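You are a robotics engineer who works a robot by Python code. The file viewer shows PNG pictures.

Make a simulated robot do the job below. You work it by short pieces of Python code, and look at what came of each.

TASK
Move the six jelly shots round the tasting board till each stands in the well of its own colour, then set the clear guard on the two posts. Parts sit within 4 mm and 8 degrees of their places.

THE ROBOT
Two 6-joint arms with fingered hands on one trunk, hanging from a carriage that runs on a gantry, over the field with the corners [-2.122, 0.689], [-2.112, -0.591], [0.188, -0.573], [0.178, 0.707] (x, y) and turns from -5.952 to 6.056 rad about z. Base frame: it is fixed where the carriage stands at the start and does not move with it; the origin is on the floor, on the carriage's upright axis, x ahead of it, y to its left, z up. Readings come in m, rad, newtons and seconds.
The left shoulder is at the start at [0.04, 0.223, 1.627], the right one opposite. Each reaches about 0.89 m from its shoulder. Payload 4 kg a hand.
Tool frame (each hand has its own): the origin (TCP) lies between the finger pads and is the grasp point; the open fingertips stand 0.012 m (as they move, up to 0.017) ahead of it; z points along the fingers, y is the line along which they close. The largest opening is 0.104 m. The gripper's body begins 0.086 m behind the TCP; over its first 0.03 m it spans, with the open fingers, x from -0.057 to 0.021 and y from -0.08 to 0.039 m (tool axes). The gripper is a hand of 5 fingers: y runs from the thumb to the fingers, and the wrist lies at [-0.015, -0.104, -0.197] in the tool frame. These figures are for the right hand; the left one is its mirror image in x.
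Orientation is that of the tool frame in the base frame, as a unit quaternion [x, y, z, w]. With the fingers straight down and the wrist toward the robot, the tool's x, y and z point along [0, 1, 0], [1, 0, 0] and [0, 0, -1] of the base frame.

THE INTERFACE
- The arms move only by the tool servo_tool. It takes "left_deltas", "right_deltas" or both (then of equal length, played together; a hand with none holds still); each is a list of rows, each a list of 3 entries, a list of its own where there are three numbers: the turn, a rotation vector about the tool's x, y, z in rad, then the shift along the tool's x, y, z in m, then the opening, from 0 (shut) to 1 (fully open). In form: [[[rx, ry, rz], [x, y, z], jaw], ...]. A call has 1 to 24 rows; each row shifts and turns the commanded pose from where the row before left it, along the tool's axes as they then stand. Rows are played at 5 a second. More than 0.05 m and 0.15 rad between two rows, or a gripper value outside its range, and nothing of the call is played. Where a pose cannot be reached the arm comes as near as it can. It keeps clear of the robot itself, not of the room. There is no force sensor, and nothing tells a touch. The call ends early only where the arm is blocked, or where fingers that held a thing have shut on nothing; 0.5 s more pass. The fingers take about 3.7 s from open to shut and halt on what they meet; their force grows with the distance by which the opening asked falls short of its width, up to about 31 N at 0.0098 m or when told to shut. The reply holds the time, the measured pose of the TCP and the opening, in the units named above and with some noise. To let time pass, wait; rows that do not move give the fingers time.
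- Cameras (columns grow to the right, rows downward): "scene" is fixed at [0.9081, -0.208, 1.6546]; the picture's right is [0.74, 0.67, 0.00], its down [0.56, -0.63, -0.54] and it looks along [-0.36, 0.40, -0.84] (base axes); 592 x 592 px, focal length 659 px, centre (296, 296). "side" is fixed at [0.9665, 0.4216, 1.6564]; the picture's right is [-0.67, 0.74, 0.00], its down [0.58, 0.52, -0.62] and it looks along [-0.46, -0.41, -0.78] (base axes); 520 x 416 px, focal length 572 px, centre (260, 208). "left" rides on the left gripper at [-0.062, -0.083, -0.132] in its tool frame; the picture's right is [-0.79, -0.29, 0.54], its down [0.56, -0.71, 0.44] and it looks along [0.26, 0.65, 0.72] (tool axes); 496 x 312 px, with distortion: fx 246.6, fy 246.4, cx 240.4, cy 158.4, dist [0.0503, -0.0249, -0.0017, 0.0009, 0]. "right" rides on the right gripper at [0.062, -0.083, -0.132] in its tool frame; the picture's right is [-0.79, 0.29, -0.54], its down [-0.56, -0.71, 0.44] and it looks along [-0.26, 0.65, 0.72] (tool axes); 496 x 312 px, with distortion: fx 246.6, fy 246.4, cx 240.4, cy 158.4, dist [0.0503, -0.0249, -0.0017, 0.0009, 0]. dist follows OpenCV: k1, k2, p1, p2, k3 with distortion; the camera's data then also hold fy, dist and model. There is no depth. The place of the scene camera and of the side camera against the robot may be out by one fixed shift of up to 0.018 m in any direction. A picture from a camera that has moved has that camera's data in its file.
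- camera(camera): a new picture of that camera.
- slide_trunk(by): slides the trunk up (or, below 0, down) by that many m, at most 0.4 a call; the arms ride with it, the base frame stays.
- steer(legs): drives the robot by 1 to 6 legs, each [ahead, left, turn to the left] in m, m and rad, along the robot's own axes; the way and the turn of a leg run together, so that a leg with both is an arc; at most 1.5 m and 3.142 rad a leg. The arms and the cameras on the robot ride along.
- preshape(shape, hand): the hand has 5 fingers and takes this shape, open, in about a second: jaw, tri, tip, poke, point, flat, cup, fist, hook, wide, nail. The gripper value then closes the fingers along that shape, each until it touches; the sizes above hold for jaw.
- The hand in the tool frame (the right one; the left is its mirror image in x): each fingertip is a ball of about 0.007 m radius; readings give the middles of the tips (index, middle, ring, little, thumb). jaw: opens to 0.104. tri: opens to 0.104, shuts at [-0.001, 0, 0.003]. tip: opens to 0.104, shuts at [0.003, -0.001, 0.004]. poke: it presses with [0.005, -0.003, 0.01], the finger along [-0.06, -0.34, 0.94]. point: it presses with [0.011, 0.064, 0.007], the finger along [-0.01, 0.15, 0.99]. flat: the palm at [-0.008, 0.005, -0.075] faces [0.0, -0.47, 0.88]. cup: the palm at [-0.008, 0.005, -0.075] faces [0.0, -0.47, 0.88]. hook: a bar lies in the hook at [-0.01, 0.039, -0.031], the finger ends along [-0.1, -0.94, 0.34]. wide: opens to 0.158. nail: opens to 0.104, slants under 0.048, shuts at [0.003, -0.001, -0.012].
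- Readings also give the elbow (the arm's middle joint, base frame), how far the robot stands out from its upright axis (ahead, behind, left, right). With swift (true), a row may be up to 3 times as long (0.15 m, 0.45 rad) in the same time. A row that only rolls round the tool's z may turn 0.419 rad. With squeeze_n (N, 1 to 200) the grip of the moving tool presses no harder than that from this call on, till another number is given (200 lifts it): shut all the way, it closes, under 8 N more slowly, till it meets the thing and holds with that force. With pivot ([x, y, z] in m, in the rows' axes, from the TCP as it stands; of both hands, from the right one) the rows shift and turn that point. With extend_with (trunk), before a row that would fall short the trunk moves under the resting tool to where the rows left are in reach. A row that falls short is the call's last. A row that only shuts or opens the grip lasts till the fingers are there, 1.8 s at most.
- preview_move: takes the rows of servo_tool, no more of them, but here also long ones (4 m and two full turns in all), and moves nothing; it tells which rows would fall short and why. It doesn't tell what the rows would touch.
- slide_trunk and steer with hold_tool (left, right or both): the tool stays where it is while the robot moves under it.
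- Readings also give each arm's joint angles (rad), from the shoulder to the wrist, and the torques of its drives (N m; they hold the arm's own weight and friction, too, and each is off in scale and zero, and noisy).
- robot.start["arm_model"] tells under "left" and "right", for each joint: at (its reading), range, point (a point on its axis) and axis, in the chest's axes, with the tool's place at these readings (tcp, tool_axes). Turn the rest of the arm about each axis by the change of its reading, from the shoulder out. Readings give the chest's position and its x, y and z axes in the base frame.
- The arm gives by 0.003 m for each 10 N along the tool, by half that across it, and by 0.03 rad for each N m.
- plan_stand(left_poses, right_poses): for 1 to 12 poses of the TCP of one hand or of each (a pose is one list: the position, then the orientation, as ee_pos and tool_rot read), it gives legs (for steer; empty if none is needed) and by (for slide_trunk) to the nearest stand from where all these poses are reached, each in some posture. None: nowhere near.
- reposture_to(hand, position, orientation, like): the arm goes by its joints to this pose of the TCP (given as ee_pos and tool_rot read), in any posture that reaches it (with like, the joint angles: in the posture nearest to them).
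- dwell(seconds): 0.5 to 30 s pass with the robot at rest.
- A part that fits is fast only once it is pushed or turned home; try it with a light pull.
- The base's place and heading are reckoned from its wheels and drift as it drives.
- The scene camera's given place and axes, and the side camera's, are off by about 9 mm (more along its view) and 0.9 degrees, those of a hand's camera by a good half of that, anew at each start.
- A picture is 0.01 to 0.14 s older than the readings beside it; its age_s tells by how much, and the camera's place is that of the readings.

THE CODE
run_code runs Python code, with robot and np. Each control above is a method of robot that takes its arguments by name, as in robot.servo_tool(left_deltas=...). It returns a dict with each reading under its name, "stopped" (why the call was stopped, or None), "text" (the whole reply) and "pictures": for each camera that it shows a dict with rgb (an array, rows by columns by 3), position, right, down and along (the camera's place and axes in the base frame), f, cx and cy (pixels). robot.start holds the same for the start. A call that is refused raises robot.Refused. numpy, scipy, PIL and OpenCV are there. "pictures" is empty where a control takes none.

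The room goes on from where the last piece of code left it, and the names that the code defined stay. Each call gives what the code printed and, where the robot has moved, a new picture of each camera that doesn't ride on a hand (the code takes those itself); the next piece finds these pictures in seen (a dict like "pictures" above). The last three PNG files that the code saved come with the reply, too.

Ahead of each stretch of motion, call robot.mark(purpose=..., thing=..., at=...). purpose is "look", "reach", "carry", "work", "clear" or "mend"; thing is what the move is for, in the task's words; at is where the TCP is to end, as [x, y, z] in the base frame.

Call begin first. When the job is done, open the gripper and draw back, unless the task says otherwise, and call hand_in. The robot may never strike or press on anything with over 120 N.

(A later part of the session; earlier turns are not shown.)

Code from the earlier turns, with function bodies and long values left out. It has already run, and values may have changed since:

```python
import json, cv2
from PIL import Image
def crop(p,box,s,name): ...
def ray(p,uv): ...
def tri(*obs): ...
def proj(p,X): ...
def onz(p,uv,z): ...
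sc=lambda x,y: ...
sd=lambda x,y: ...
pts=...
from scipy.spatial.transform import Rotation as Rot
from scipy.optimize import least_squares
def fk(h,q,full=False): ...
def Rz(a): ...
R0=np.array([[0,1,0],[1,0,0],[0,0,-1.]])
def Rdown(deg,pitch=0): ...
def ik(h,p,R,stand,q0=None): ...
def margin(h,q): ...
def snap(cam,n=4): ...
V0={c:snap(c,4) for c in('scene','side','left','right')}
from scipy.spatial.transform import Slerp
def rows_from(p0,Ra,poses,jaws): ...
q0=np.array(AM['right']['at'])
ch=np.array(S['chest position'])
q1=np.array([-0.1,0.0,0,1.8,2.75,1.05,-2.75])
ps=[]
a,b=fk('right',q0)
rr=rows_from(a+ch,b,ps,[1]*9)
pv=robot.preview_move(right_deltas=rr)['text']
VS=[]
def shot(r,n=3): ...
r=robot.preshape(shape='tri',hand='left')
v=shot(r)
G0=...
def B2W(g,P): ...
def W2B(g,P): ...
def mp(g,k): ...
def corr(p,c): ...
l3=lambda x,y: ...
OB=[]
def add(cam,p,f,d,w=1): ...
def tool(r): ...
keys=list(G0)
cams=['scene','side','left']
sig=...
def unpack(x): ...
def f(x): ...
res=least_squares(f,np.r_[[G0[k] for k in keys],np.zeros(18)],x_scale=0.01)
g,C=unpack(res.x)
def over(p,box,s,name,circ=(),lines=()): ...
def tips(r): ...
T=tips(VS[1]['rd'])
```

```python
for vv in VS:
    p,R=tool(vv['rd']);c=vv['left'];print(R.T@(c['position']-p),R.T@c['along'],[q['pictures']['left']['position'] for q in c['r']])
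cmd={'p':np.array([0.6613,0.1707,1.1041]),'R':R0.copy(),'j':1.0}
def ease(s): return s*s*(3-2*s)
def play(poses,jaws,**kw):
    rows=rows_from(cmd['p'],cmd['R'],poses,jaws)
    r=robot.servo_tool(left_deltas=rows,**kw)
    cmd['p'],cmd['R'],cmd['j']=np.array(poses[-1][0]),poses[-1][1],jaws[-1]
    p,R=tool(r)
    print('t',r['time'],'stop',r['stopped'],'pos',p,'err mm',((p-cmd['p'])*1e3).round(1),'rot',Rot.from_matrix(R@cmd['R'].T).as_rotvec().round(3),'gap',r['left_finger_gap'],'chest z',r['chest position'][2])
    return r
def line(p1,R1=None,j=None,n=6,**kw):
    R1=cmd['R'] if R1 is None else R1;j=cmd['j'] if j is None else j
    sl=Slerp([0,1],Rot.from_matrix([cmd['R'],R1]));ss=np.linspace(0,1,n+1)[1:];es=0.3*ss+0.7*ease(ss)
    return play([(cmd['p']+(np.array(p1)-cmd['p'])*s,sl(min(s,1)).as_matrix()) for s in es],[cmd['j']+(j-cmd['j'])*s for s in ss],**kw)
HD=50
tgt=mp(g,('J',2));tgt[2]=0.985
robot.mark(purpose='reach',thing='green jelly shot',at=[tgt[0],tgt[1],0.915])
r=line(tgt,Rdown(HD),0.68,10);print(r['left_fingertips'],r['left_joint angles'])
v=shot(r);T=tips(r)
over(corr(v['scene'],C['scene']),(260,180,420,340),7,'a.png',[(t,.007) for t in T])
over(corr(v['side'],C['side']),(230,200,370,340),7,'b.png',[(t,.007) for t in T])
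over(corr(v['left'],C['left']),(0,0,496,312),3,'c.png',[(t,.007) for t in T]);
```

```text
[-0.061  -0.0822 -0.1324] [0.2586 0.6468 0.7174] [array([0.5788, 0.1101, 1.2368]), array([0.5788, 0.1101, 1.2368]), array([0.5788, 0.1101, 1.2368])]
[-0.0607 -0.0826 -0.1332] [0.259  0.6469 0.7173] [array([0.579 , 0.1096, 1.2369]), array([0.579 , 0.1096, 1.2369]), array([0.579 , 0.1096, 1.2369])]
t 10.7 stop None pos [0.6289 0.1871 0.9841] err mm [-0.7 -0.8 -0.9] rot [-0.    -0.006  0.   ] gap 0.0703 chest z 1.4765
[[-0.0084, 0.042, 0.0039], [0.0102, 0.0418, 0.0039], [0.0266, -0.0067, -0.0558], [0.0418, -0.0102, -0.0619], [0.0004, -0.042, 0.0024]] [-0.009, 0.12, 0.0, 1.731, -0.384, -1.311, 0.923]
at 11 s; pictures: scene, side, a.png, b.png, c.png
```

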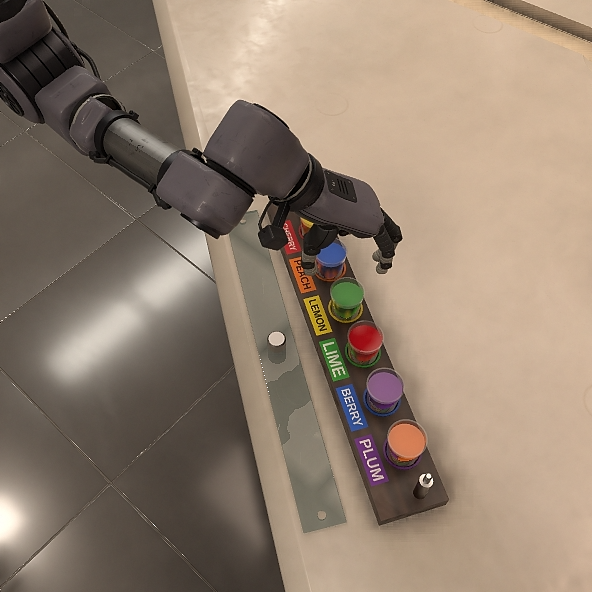

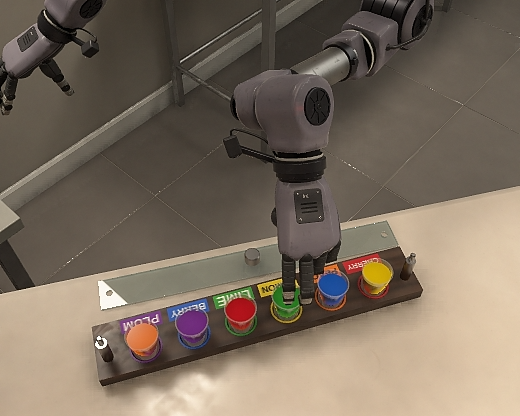

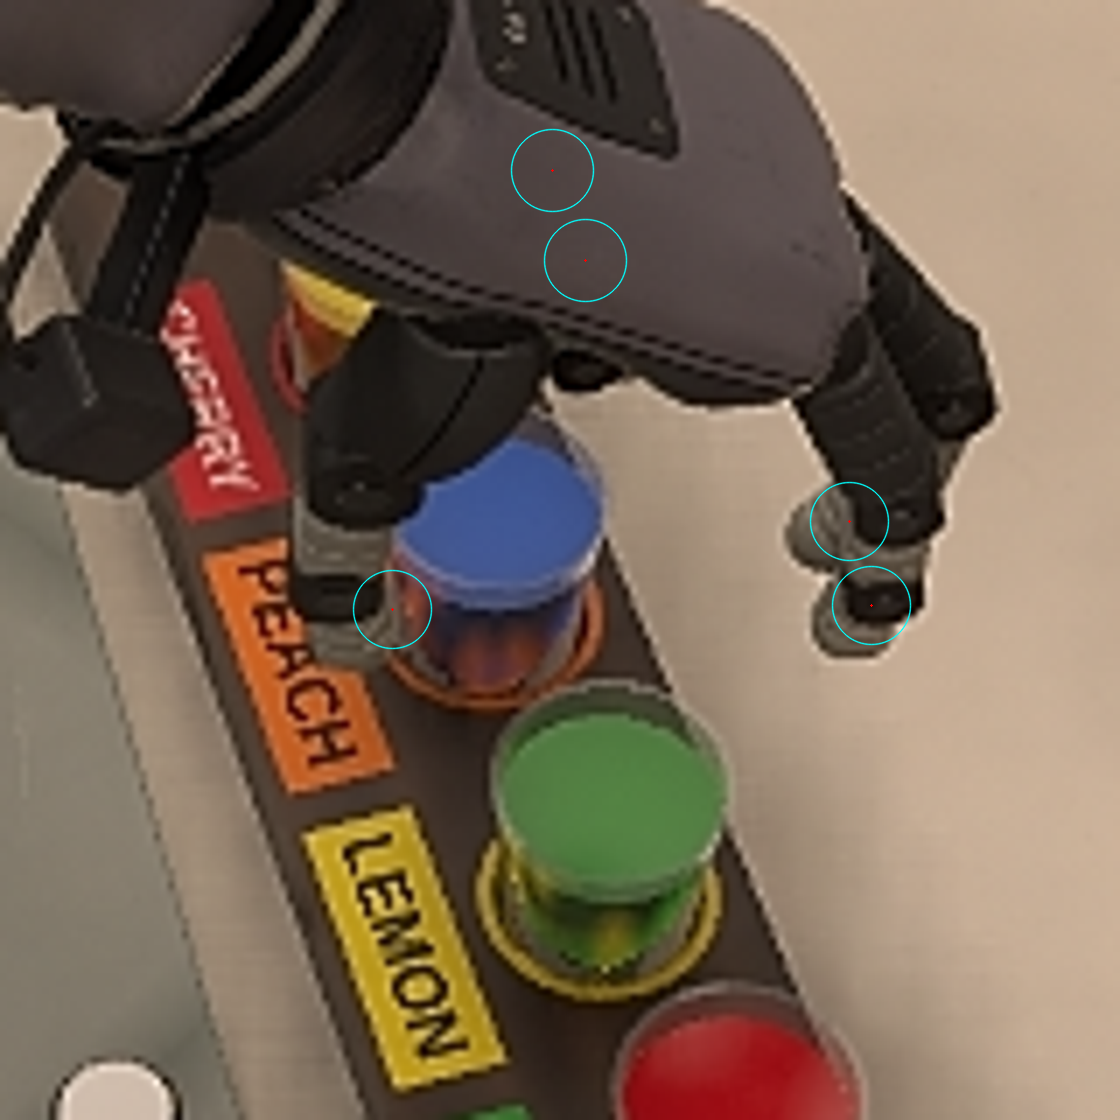

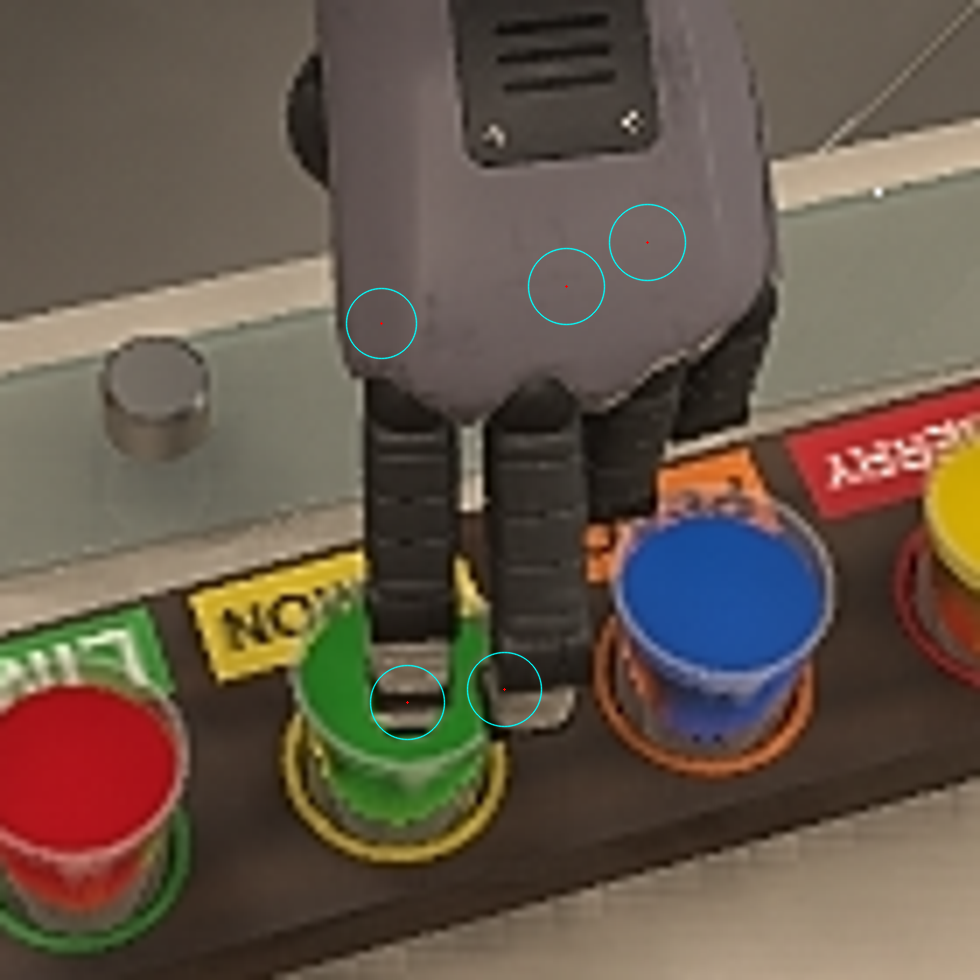

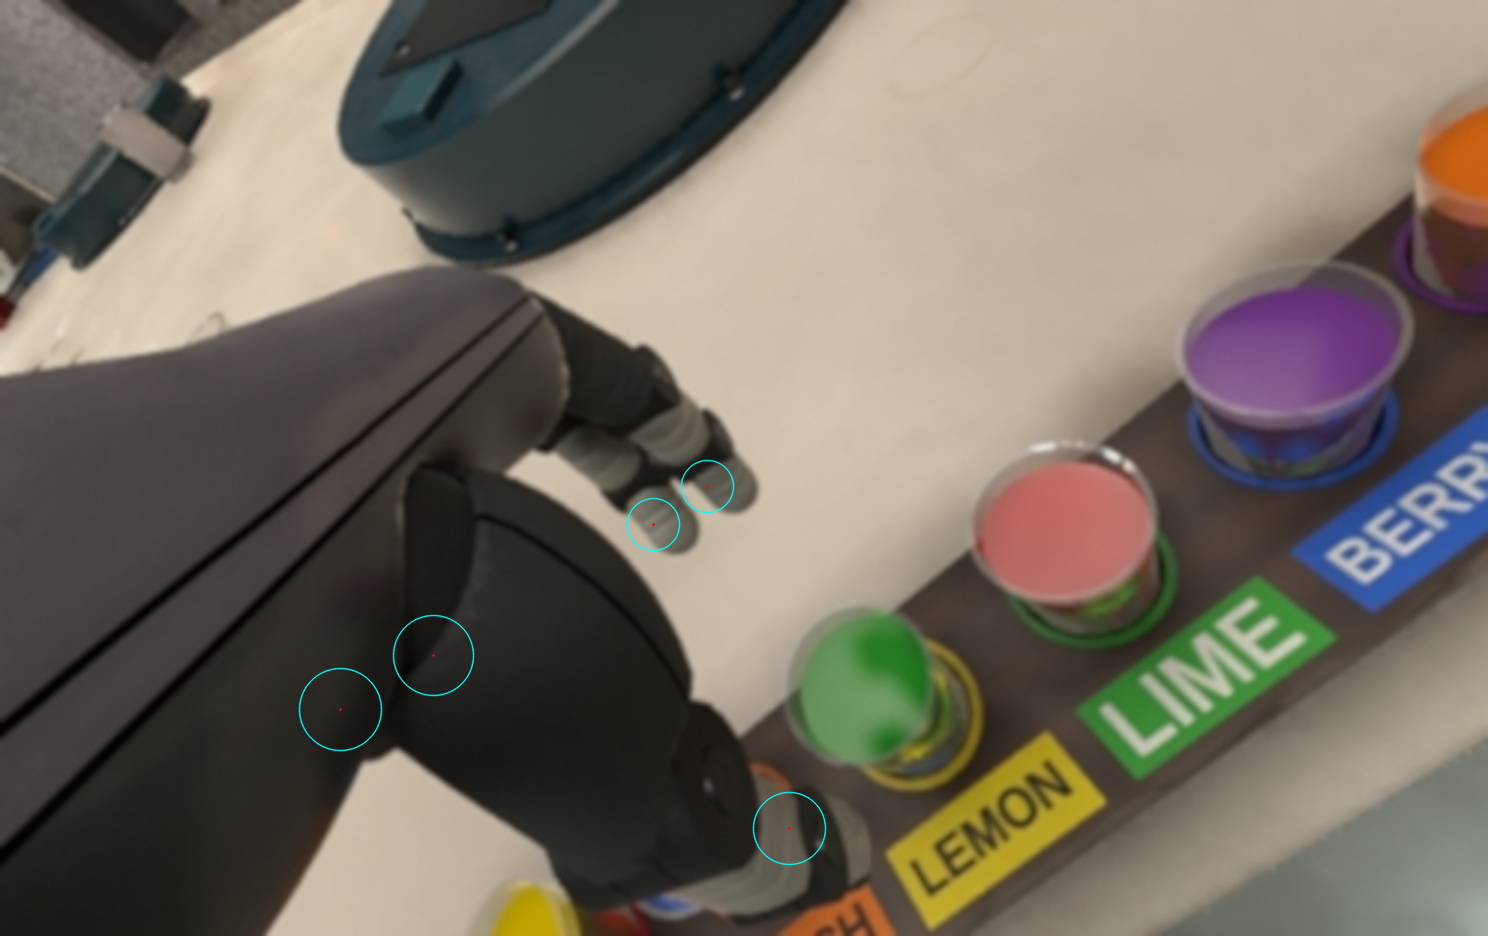

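```python
add('left',VS[2]['left'],l3,{('J',2):(865,686),('J',3):(1066,533),('L',2,-1,0):(928,929),('L',2,-1,1):(887,855),('L',2,1,1):(1048,731),('L',2,1,0):(1107,803),('L',3,-1,1):(1075,711),('L',3,-1,0):(1138,782),('L',3,1,1):(1259,575),('L',3,1,0):(1338,638),('L',4,-1,1):(1290,552),('L',4,-1,0):(1373,614)})
TO=[]
def addtip(cam,v,box,s,d,w=1):
    T=tips(v['rd'])
    for i,uv in d.items(): TO.append((cam,v[cam],T[i],np.array(box)+np.array(uv)/s,w))
addtip('left',VS[2],(0,0),3,{0:(732,486),1:(672,528)},.6);addtip('left',VS[2],(0,0),3,{4:(832,828)},.25)
addtip('left',VS[1],(160,90),5,{0:(396,283),1:(300,353)},.6)
addtip('scene',VS[2],(260,180),7,{4:(350,632),0:(851,622),1:(824,535)},.6)
addtip('scene',VS[1],(300,150),7,{4:(158,335),0:(724,795),1:(815,720)},.6)
addtip('side',VS[2],(230,200),7,{0:(412,697)},.4)
addtip('side',VS[1],(200,180),7,{0:(162,505),1:(262,588)},.4)
sig['left']=[.005,.005,.007,.009,.009,.009]
def drift(p,d):
    q=dict(p);M=Rz(d[2]);q['position']=M@p['position']+[d[0],d[1],0]
    for k in('right','down','along'): q[k]=M@p[k]
    return q
def f(x,show=False):
    g,C=unpack(x);o=[];d=x[-3:]
    for cam,p,k,uv,w in OB:
        if p is V0['left']: p=drift(p,d)
        e=proj(corr(p,C[cam]),mp(g,k))[0]-uv;o+=list(w*e/0.5)
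        if show and abs(e).max()>0.9: print(cam,k,e)
    for cam,p,X,uv,w in TO:
        e=proj(corr(p,C[cam]),X)[0]-uv;o+=list(w*e/0.5)
        if show: print('tip',cam,e)
    for c in cams: o+=list(C[c]/sig[c])
    o+=list(d/[.004,.004,.005])
    return np.array(o)
res=least_squares(f,np.r_[res.x[:len(keys)+18],0,0,0],x_scale=0.01)
g,C=unpack(res.x);print({k:round(float(v),4) for k,v in g.items()},C,res.x[-3:],np.sqrt(np.mean(res.fun**2)));f(res.x,True)
print(np.sqrt(np.diag(np.linalg.inv(res.jac.T@res.jac)))[:5],mp(g,('J',2)))
```

```text
{'bx': 0.6644, 'by': 0.1719, 'bz': 0.885, 'yaw': -0.5458, 'pitch': 0.0696, 'lh': 0.0301, 'lv0': -0.0502, 'lv1': -0.0283, 'bh': 0.2432, 'bv0': -0.0535, 'bv1': 0.0297, 'ph': 0.2265, 'pz': 0.0613, 'jz': 0.0344} {'scene': array([-0.0032, -0.0016,  0.0109, -0.001 , -0.0016, -0.003 ]), 'side': array([ 0.0094,  0.0062,  0.0108, -0.0121,  0.001 , -0.0005]), 'left': array([-0.0089, -0.001 ,  0.0028,  0.0039,  0.0132, -0.0008])} [ 0.0036 -0.002   0.0035] 0.9476548795119438
scene ('J', 4) [-0.5064  1.0785]
scene ('B', 1, 0) [ 1.1272 -0.9585]
side ('B', 1, 1) [-1.0581  0.1444]
left ('J', 3) [ 0.1749 -1.1013]
left ('J', 0) [ 0.4287 -1.7187]
left ('J', 1) [-0.6476  1.2479]
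left ('J', 2) [-0.3698  1.3668]
left ('B', -1, 0) [ 0.9103 -1.6909]
left ('B', -1, 1) [ 0.977  -0.3353]
left ('L', 2, 1, 1) [0.5832 1.0959]
left ('J', 3) [-1.0074 -1.5124]
left ('L', 2, -1, 0) [0.3639 1.085 ]
left ('L', 2, -1, 1) [-1.0317 -0.0176]
tip left [-0.6854  2.153 ]
tip left [0.5559 1.4005]
tip left [-1.5131  6.2774]
tip left [ 2.7341 -1.8808]
tip left [ 1.1732 -1.5276]
tip scene [ 1.5798 -1.0827]
tip scene [-1.7162 -0.9988]
tip scene [-1.0844 -0.5503]
tip scene [ 0.812  -0.2514]
tip scene [-0.1763 -0.315 ]
tip scene [ 0.3465 -1.3937]
tip side [ 0.4089 -0.6089]
tip side [ 0.7281 -0.3713]
tip side [-0.2766 -0.4652]
[0.0003 0.0004 0.0011 0.004  0.0003] [0.6347 0.19   0.9195]
at 11 s; pictures: none, as the robot has not moved
```

```python
from scipy.ndimage import map_coordinates
def orth(M): U,_,Vt=np.linalg.svd(M);return U@Vt
pc=V0['left'];RCT=R0.T@orth(np.c_[pc['right'],pc['down'],pc['along']]);PCT=np.array([-0.0607,-0.0821,-0.1323])
def toolc(p):
    R=orth(np.c_[p['right'],p['down'],p['along']])@RCT.T;return p['position']-R@PCT,R
print([toolc(v['left'])[0] for v in VS],cmd['p'])
def edge_meas(p,X,X2,rng=2.0,ridge=False):
    uv=proj(p,X);t=proj(p,X2)-uv;t/=np.linalg.norm(t,axis=1)[:,None];n=np.c_[-t[:,1],t[:,0]]
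    ss=np.arange(-rng-1,rng+1.01,.25);im=p['rgb'].astype(float)
    prof=0
    for a in(-.7,0,.7):
        Q=uv[:,None,:]+ss[None,:,None]*n[:,None,:]+a*t[:,None,:]-.5
        prof=prof+np.stack([map_coordinates(im[...,c],[Q[...,1],Q[...,0]],order=1,mode='nearest') for c in range(3)],-1)/3
    gr=np.linalg.norm(prof[:,6:]-prof[:,:-6],axis=2);s2=ss[3:-3]
    k=gr.argmax(1);mx=gr.max(1);w=np.clip(gr-0.6*mx[:,None],0,None)*(abs(s2[None]-s2[k][:,None])<1.6)
    off=(w*s2).sum(1)/(w.sum(1)+1e-9)
    H,Wd=im.shape[:2]
    front=(X-p['position'])@p['along']>0.55*np.linalg.norm(X-p['position'],axis=1)
    ok=front&(mx>18)&(k>1)&(k<len(s2)-2)&(uv[:,0]>4)&(uv[:,0]<Wd-4)&(uv[:,1]>4)&(uv[:,1]<H-4)
    return uv+off[:,None]*n,n,ok
LP=[]
for i in range(6):
    for a in np.linspace(-.85,.85,8):
        for b in(0,1): LP.append((i,a,b,a+.01,b))
    for b in np.linspace(.2,.8,4):
        for a in(-1,1): LP.append((i,a,b,a,b+.01))
LP=np.array(LP)
def labpts(g,s=0):
    a,b=LP[:,1+2*s],LP[:,2+2*s]
    return B2W(g,np.c_[(LP[:,0]-2.5)*g['pitch']+a*g['lh'],g['lv0']+b*(g['lv1']-g['lv0']),0*a])
def refit(views,it=2):
    global res,g,C,EO
    for _ in range(it):
        EO=[]
        for cam,p in views:
            pp=drift(p,res.x[-3:]) if p is V0['left'] else p
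            uv,n,ok=edge_meas(corr(pp,C[cam]),labpts(g),labpts(g,1),1.5)
            if cam=='side': ok&=LP[:,2]>0
            EO.append((cam,p,uv,n,ok))
        def f2(x):
            gg,CC=unpack(x);o=[];d=x[-3:]
            for cam,p,k,uv,w in OB:
                if k[0]=='J': w=w*.4
                if p is V0['left']: p=drift(p,d)
                o+=list(w*(proj(corr(p,CC[cam]),mp(gg,k))[0]-uv)/0.5)
            for cam,p,X,uv,w in TO: o+=list(0.5*w*(proj(corr(p,CC[cam]),X)[0]-uv)/0.5)
            for cam,p,uv,n,ok in EO:
                if p is V0['left']: p=drift(p,d)
                o+=list((((proj(corr(p,CC[cam]),labpts(gg))-uv)*n).sum(1))[ok]/0.4)
            for c in cams: o+=list(CC[c]/sig[c])
            o+=list(d/[.004,.004,.005]);return np.array(o)
        res=least_squares(f2,res.x,x_scale=0.01,loss='soft_l1');g,C=unpack(res.x)
    print({k:round(float(v),4) for k,v in g.items()},C,res.x[-3:],np.median(abs(res.fun)),[e[4].sum() for e in EO])
    print(np.sqrt(np.diag(np.linalg.inv(res.jac.T@res.jac)))[:5],mp(g,('J',2)))
views=[('scene',V0['scene']),('side',V0['side']),('left',V0['left']),('left',VS[1]['left']),('left',VS[2]['left'])]
refit(views)
th=np.linspace(0,2*np.pi,49)
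def circ(c,rad): return np.array(c)+rad*np.c_[np.cos(th),np.sin(th),0*th]
def well(i,z=0): return B2W(g,[(i-2.5)*g['pitch'],0,z])[0]
def model_lines():
    L=[]
    for i in range(6):
        L+=[circ(well(i),0.0235),circ(well(i,.041),0.0225)]
        L.append(np.array([mp(g,('L',i,a,b)) for a,b in[(-1,0),(1,0),(1,1),(-1,1),(-1,0)]]))
    return L
over(corr(V0['scene'],C['scene']),(290,260,450,490),6,'a.png',lines=model_lines())
over(corr(V0['side'],C['side']),(160,235,420,370),6,'b.png',lines=model_lines())
over(corr(VS[2]['left'],C['left']),(230,60,496,312),5,'c.png',lines=model_lines()[6:]);
```

```text
[array([0.661 , 0.171 , 1.1047]), array([0.6612, 0.1705, 1.1048]), array([0.6309, 0.1864, 0.9848])] [0.6296 0.1879 0.985 ]
{'bx': 0.6658, 'by': 0.1739, 'bz': 0.8821, 'yaw': -0.5411, 'pitch': 0.0703, 'lh': 0.0303, 'lv0': -0.0507, 'lv1': -0.0282, 'bh': 0.2454, 'bv0': -0.0532, 'bv1': 0.0304, 'ph': 0.2286, 'pz': 0.062, 'jz': 0.035} {'scene': array([-0.009 ,  0.0015,  0.0047,  0.0015,  0.0067, -0.0119]), 'side': array([ 0.0087,  0.0048,  0.0044, -0.0164,  0.0015, -0.0063]), 'left': array([-0.0073, -0.0036,  0.0035, -0.0035,  0.0047,  0.    ])} [0.0004 0.0001 0.0015] 0.20438812842601728 [np.int64(142), np.int64(67), np.int64(95), np.int64(71), np.int64(69)]
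[0.0004 0.0004 0.0015 0.0055 0.0004] [0.6357 0.192  0.9171]
at 11 s; pictures: a.png, b.png, c.png
```

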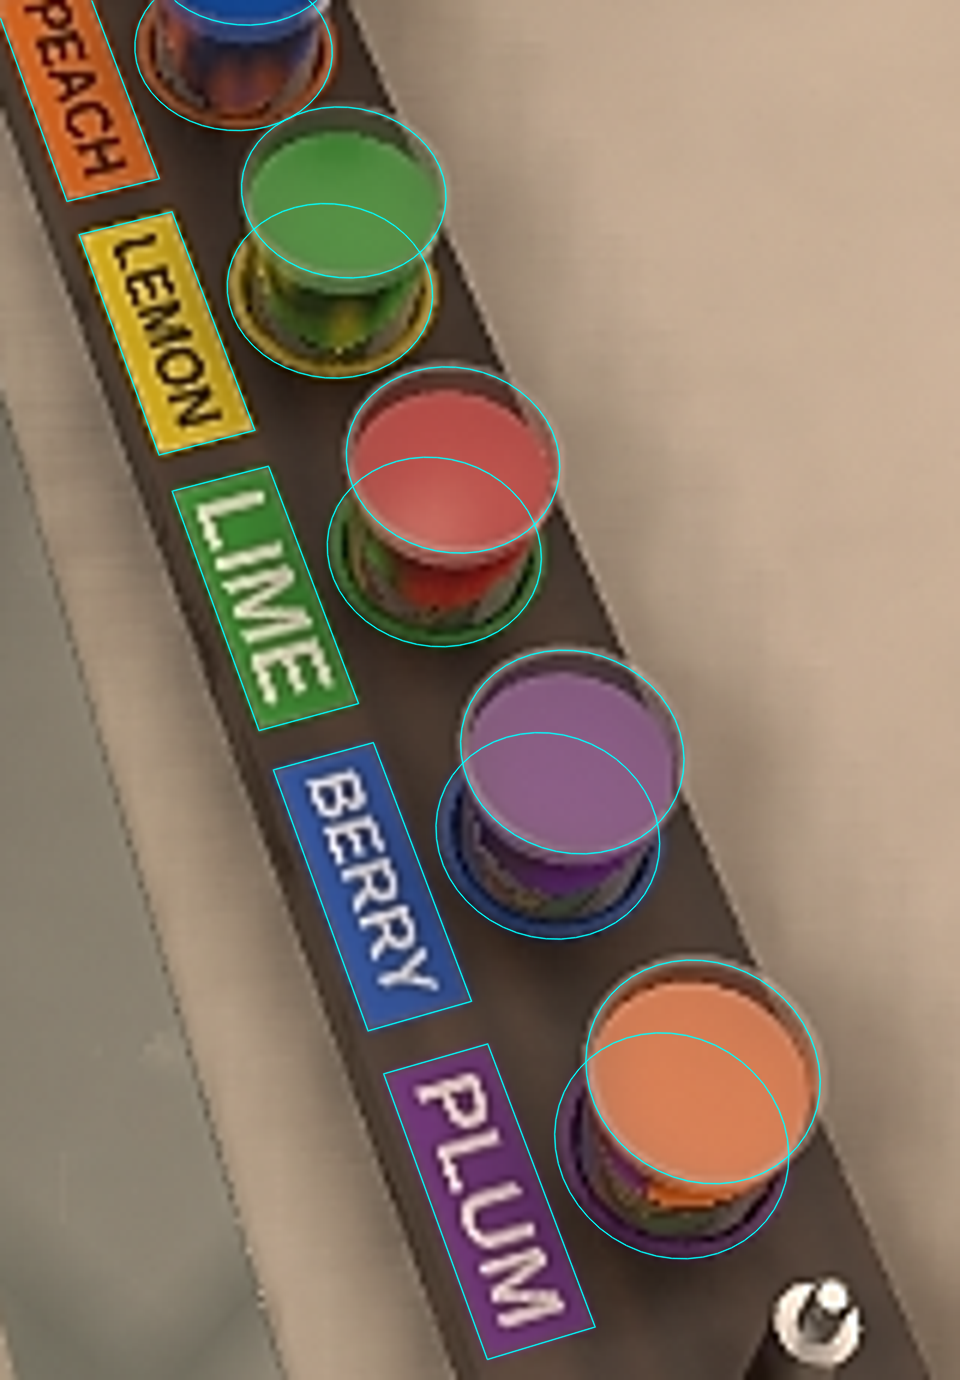

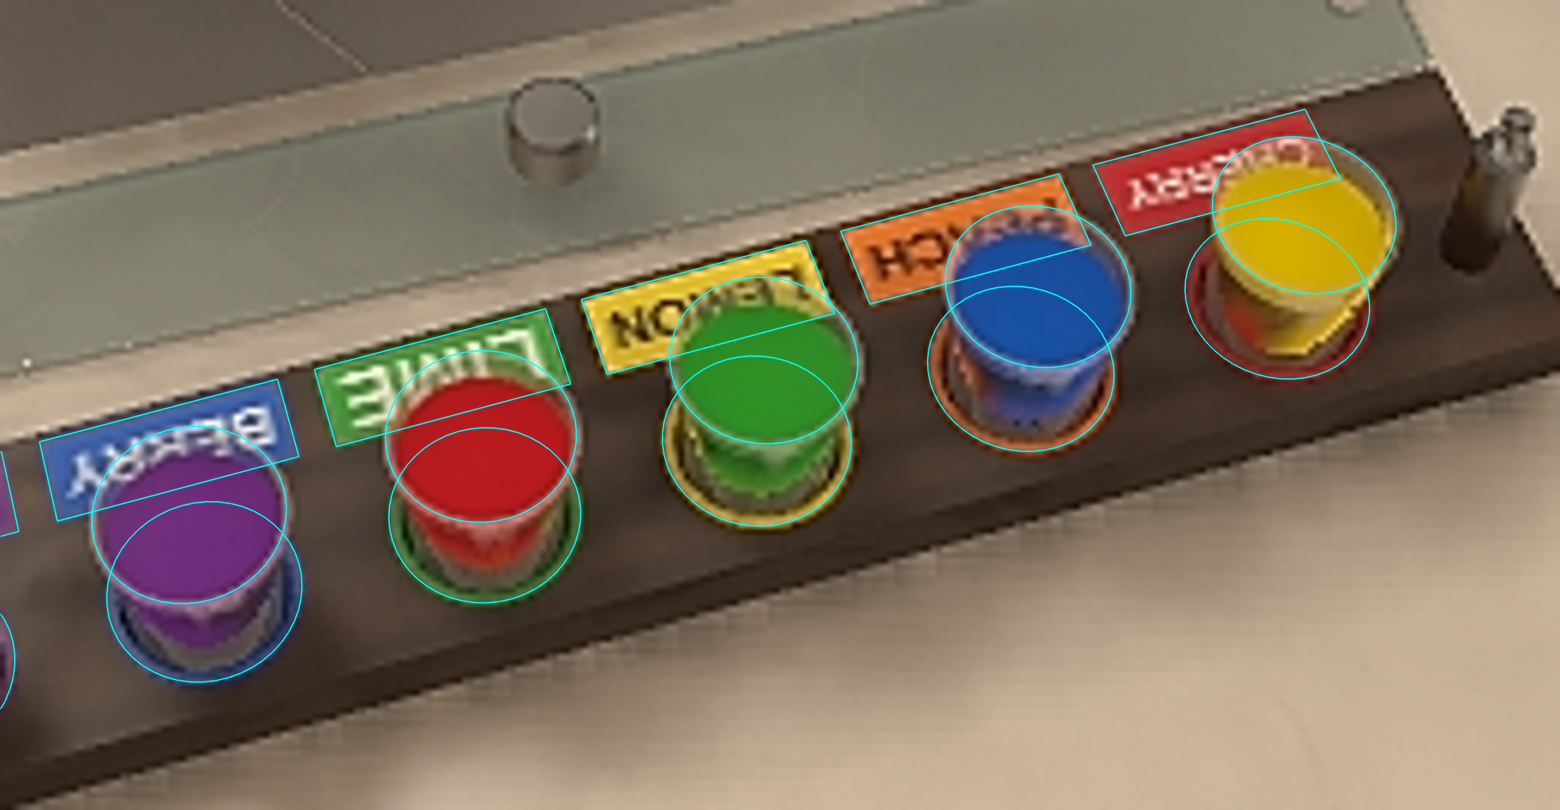

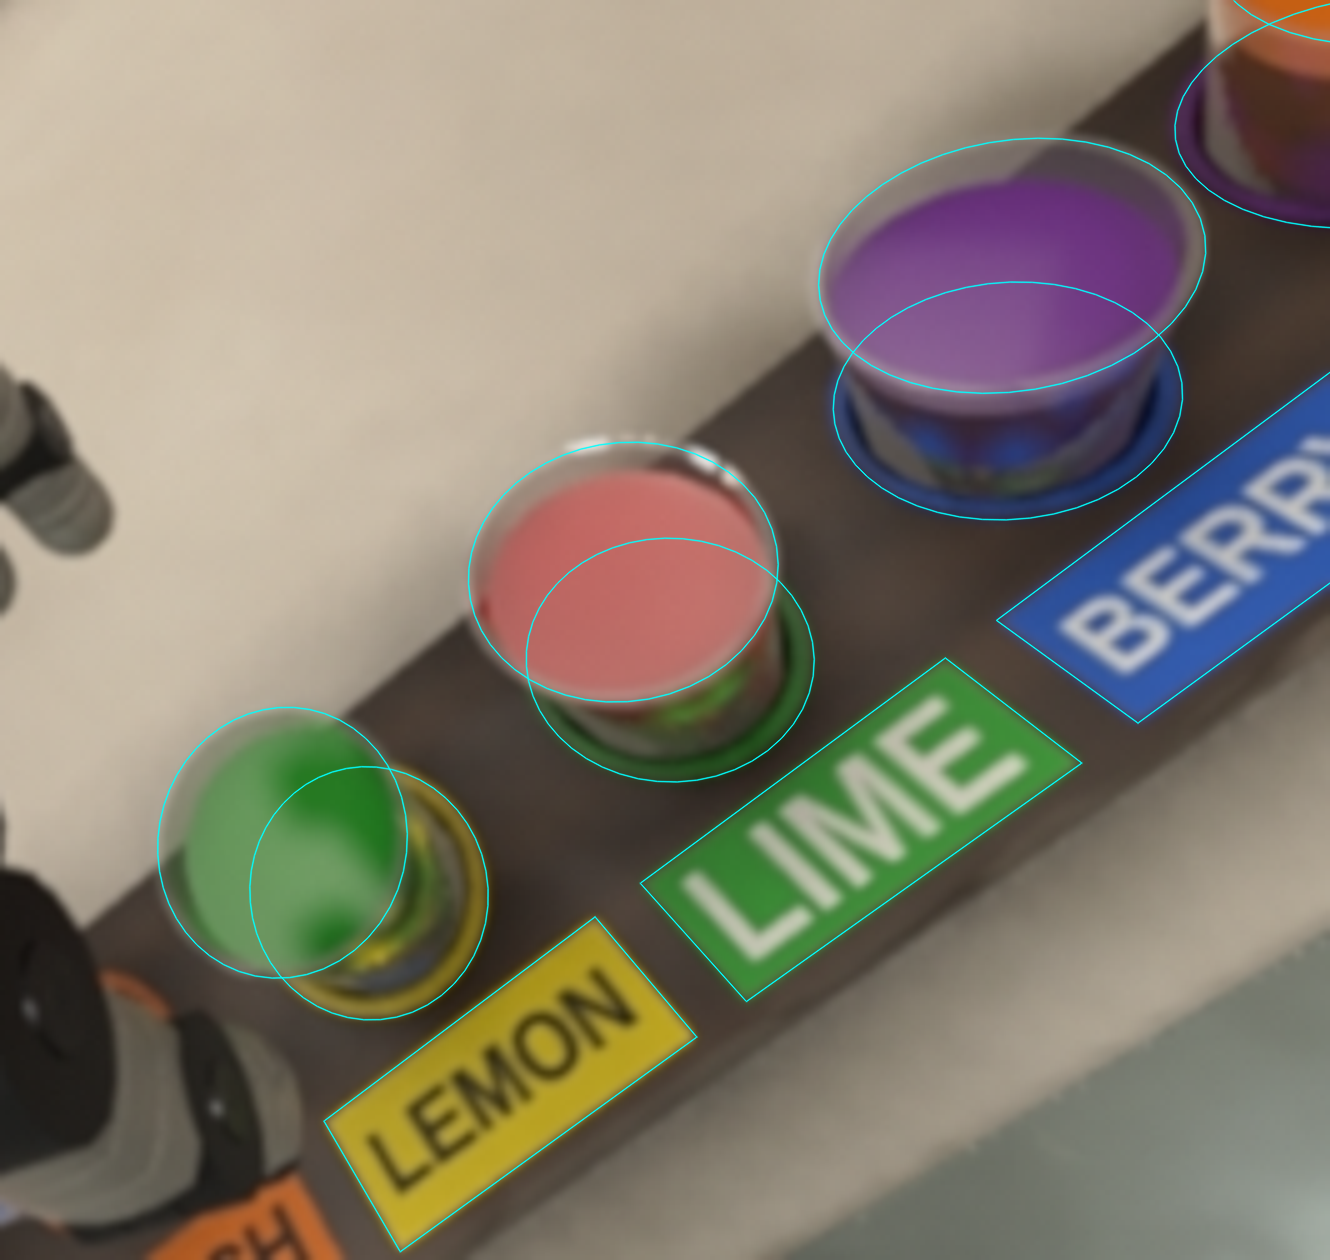

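```python
PCT=np.array([-0.062,-0.083,-0.132])
tgt=well(2);tgt[2]=0.916;tgt[:2]+=[-0.0005,-0.0005]
r=line(tgt,None,0.6,6);print(r['left_fingertips'])
v=shot(r);T=tips(r);print(toolc(v['left'])[0])
views.append(('left',v['left']));refit(views)
def show(v,X,lines=(),tipsOn=True,hb=(170,90,400,300)):
    p,R=toolc(v['left']);T=(np.array(v['rd']['left_fingertips'])@R.T+p)[[0,1,4]] if tipsOn else []
    for cam,nm,h in(('scene','a.png',62),('side','b.png',55)):
        pp=corr(v[cam],C[cam]);u,w=proj(pp,X)[0].astype(int)
        over(pp,(u-h,w-h,u+h,w+h),8,nm,[(t,.007) for t in T],lines)
    over(corr(v['left'],C['left']),hb,5,'c.png',[(t,.007) for t in T],lines)
show(v,well(2,.03),[circ(well(2,.04),.023)])
```

```text
t 12.6 stop None pos [0.6358 0.1907 0.9165] err mm [ 0.6 -0.8  0.5] rot [ 0.001 -0.003  0.   ] gap 0.0631 chest z 1.4765
[[-0.0091, 0.0377, 0.0037], [0.0102, 0.0382, 0.0047], [0.0264, -0.0071, -0.0544], [0.0418, -0.0102, -0.0619], [0.0, -0.0399, 0.0033]]
[0.6364 0.1917 0.9168]
{'bx': 0.6663, 'by': 0.1733, 'bz': 0.8841, 'yaw': -0.5371, 'pitch': 0.0698, 'lh': 0.0301, 'lv0': -0.0503, 'lv1': -0.0279, 'bh': 0.2439, 'bv0': -0.0528, 'bv1': 0.0303, 'ph': 0.2272, 'pz': 0.0617, 'jz': 0.0348} {'scene': array([-0.0074,  0.0016,  0.008 ,  0.0015,  0.0053, -0.0157]), 'side': array([ 0.0096,  0.0044,  0.0082, -0.0167, -0.0011, -0.0098]), 'left': array([-0.0054, -0.0044,  0.003 , -0.0039, -0.0026, -0.001 ])} [ 0.0009 -0.0019  0.0016] 0.2247007552057373 [np.int64(142), np.int64(66), np.int64(97), np.int64(70), np.int64(69), np.int64(27)]
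[0.0003 0.0004 0.0011 0.0051 0.0002] [0.6363 0.1911 0.9189]
at 13 s; pictures: scene, side, a.png, b.png, c.png
```

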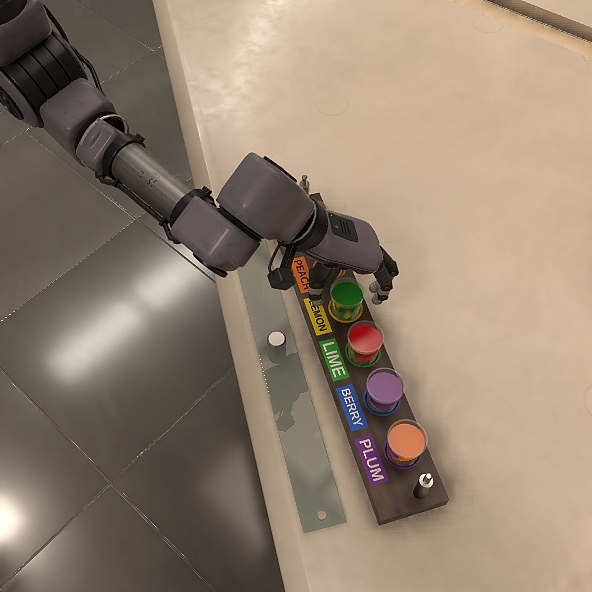

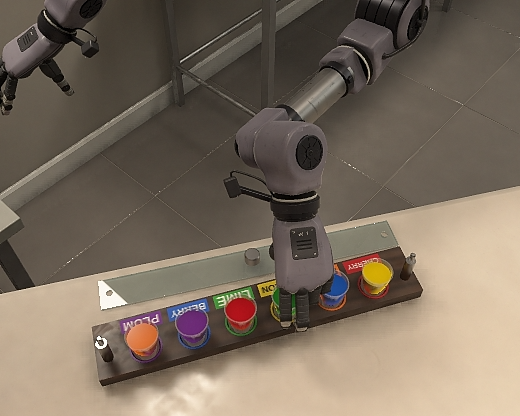

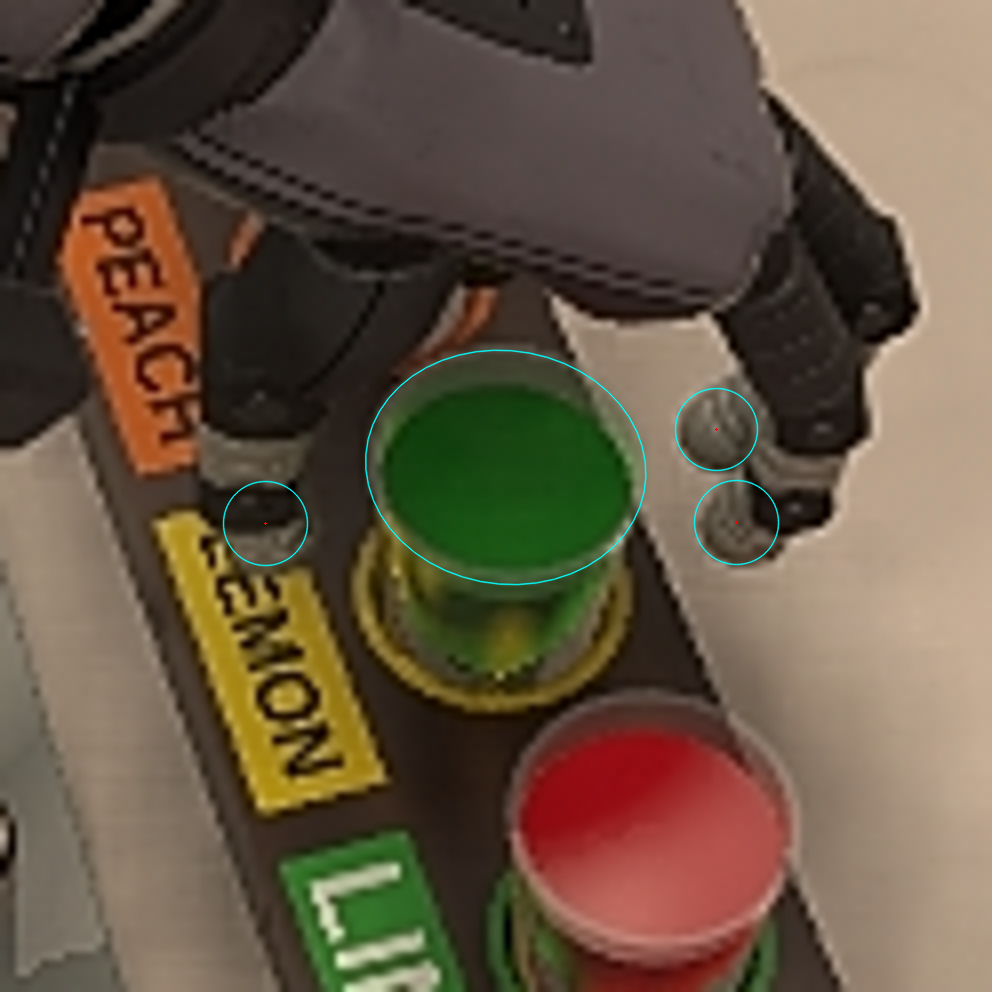

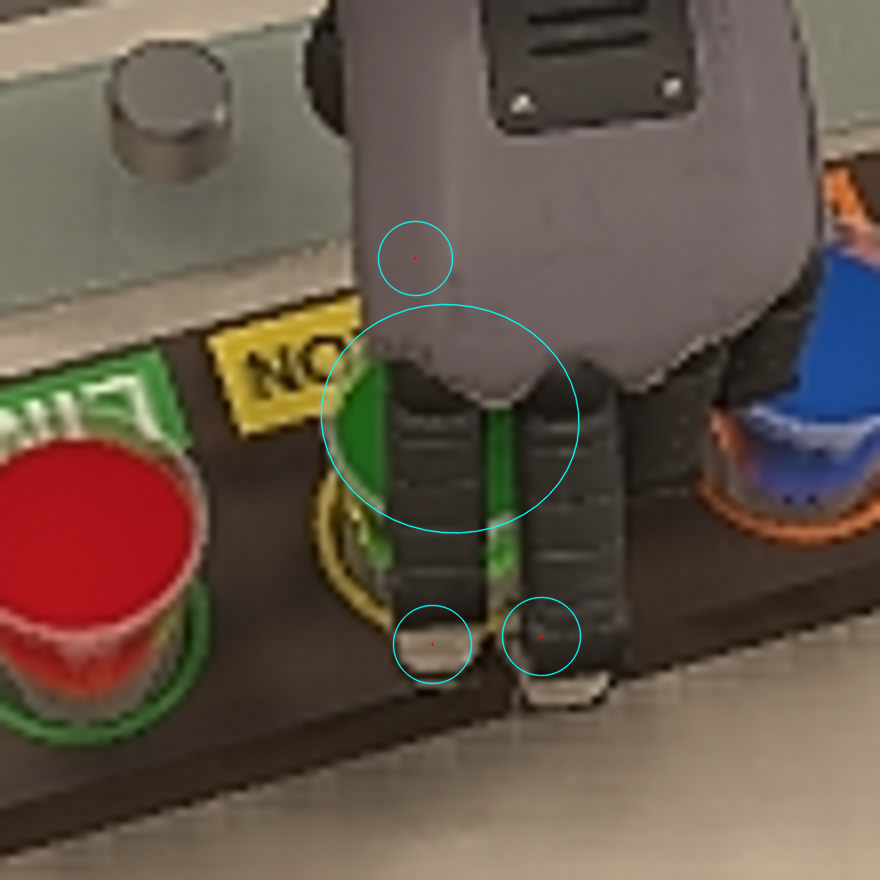

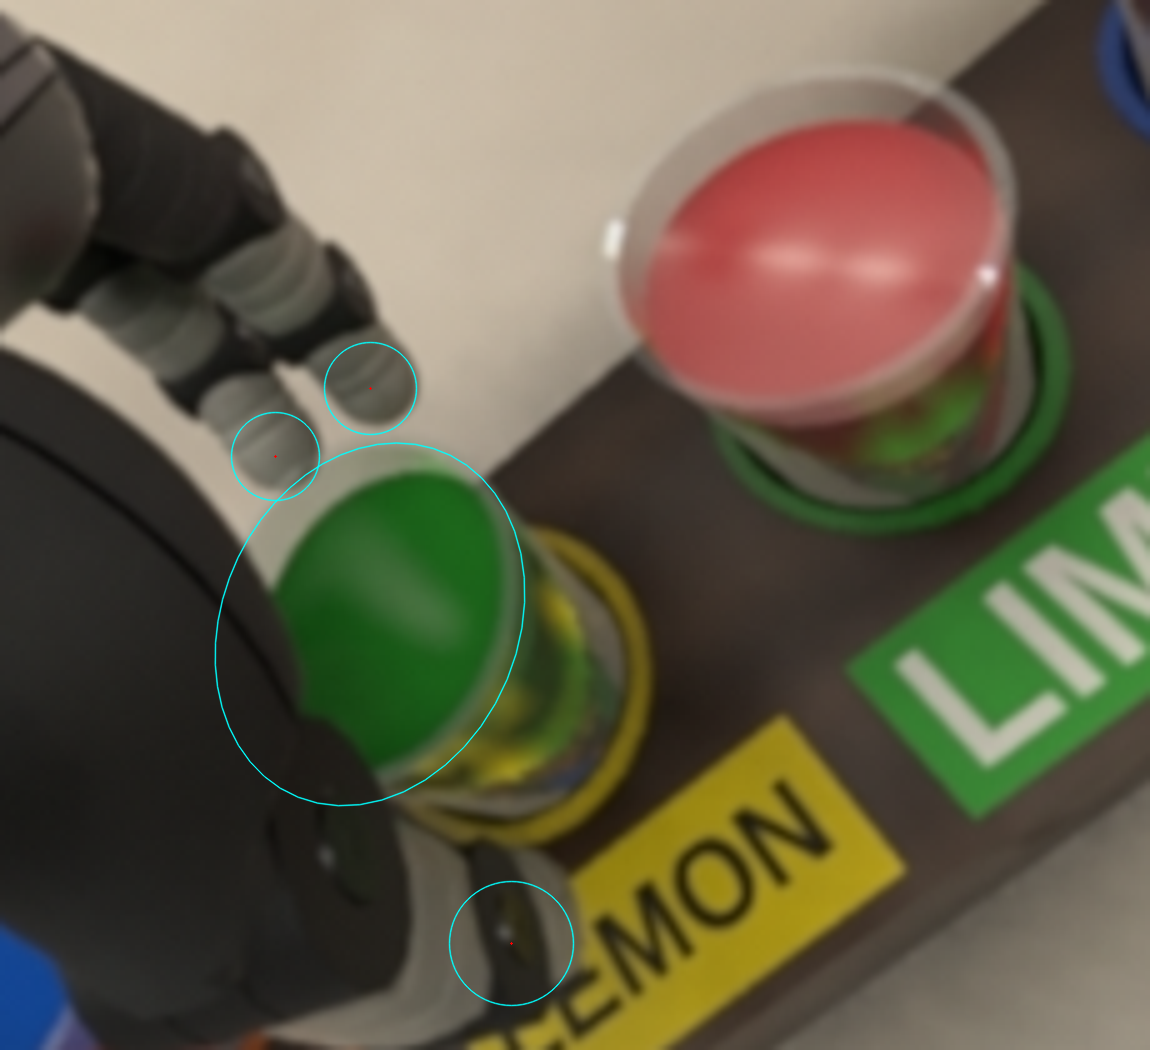

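```python
def grip(j,**kw): return play([(cmd['p'],cmd['R'])],[j],**kw)
r=grip(0,squeeze_n=8);print(r['left_fingertips'],r['left_joint torques'])
v=shot(r);print(toolc(v['left'])[0])
show(v,well(2,.03),[circ(well(2,.04),.023)])
# counter height from board's lower corners and guard
cs,cd=corr(V0['scene'],C['scene']),corr(V0['side'],C['side']);cl=corr(VS[1]['left'],C['left'])
for k in ('knob','h1','h2','g1','g2','g3'):
    X,e=tri((cs,sc(*pts[k][0])),(cd,sd(*pts[k][1])));print(k,X,W2B(g,X),np.round(e,4))
for p,k,uv in [(cs,('B',1,1),(330+930/8,355+1199/8)),(cd,('B',-1,1),(210+1472/7,235+430/7)),(cd,('B',1,1),sd(90,745))]:
    zs=np.linspace(0,.03,301);X=mp(g,k)-np.outer(zs,[0,0,1]);e=np.linalg.norm(proj(p,X)-uv,axis=1);print(zs[e.argmin()],e.min())
```

```text
t 14.7 stop None pos [0.6359 0.1907 0.9165] err mm [ 0.7 -0.8  0.5] rot [ 0.001 -0.003  0.   ] gap 0.0324 chest z 1.4765
[[-0.0084, 0.0233, 0.0037], [0.01, 0.0229, 0.0035], [0.0265, -0.0071, -0.0606], [0.042, -0.0101, -0.0661], [-0.0003, -0.0263, 0.0029]] [8.23, 2.84, 0.27, 7.14, -1.38, 0.4, 0.02]
[0.6365 0.1919 0.9168]
knob [0.6027 0.0911 0.8906] [[-0.0126 -0.1031  0.0064]] [0.0004 0.0004]
h1 [0.4125 0.216  0.8628] [[-0.2399 -0.0931 -0.0213]] [0.0001 0.0001]
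h2 [ 0.7929 -0.0337  0.864 ] [[ 0.2146 -0.1131 -0.0202]] [0.0001 0.0001]
g1 [0.388  0.2031 0.8655] [[-0.2544 -0.1167 -0.0187]] [0.0003 0.0003]
g2 [ 0.7914 -0.0633  0.8643] [[ 0.2285 -0.1392 -0.0198]] [0.0005 0.0005]
g3 [ 0.8194 -0.0201  0.8634] [[ 0.2305 -0.0879 -0.0207]] [0.0001 0.0001]
0.019899999999999998 1.316047555795152
0.0201 0.3056451756765851
0.022099999999999998 0.26753809856717164
at 15 s; pictures: scene, side, a.png, b.png, c.png
```

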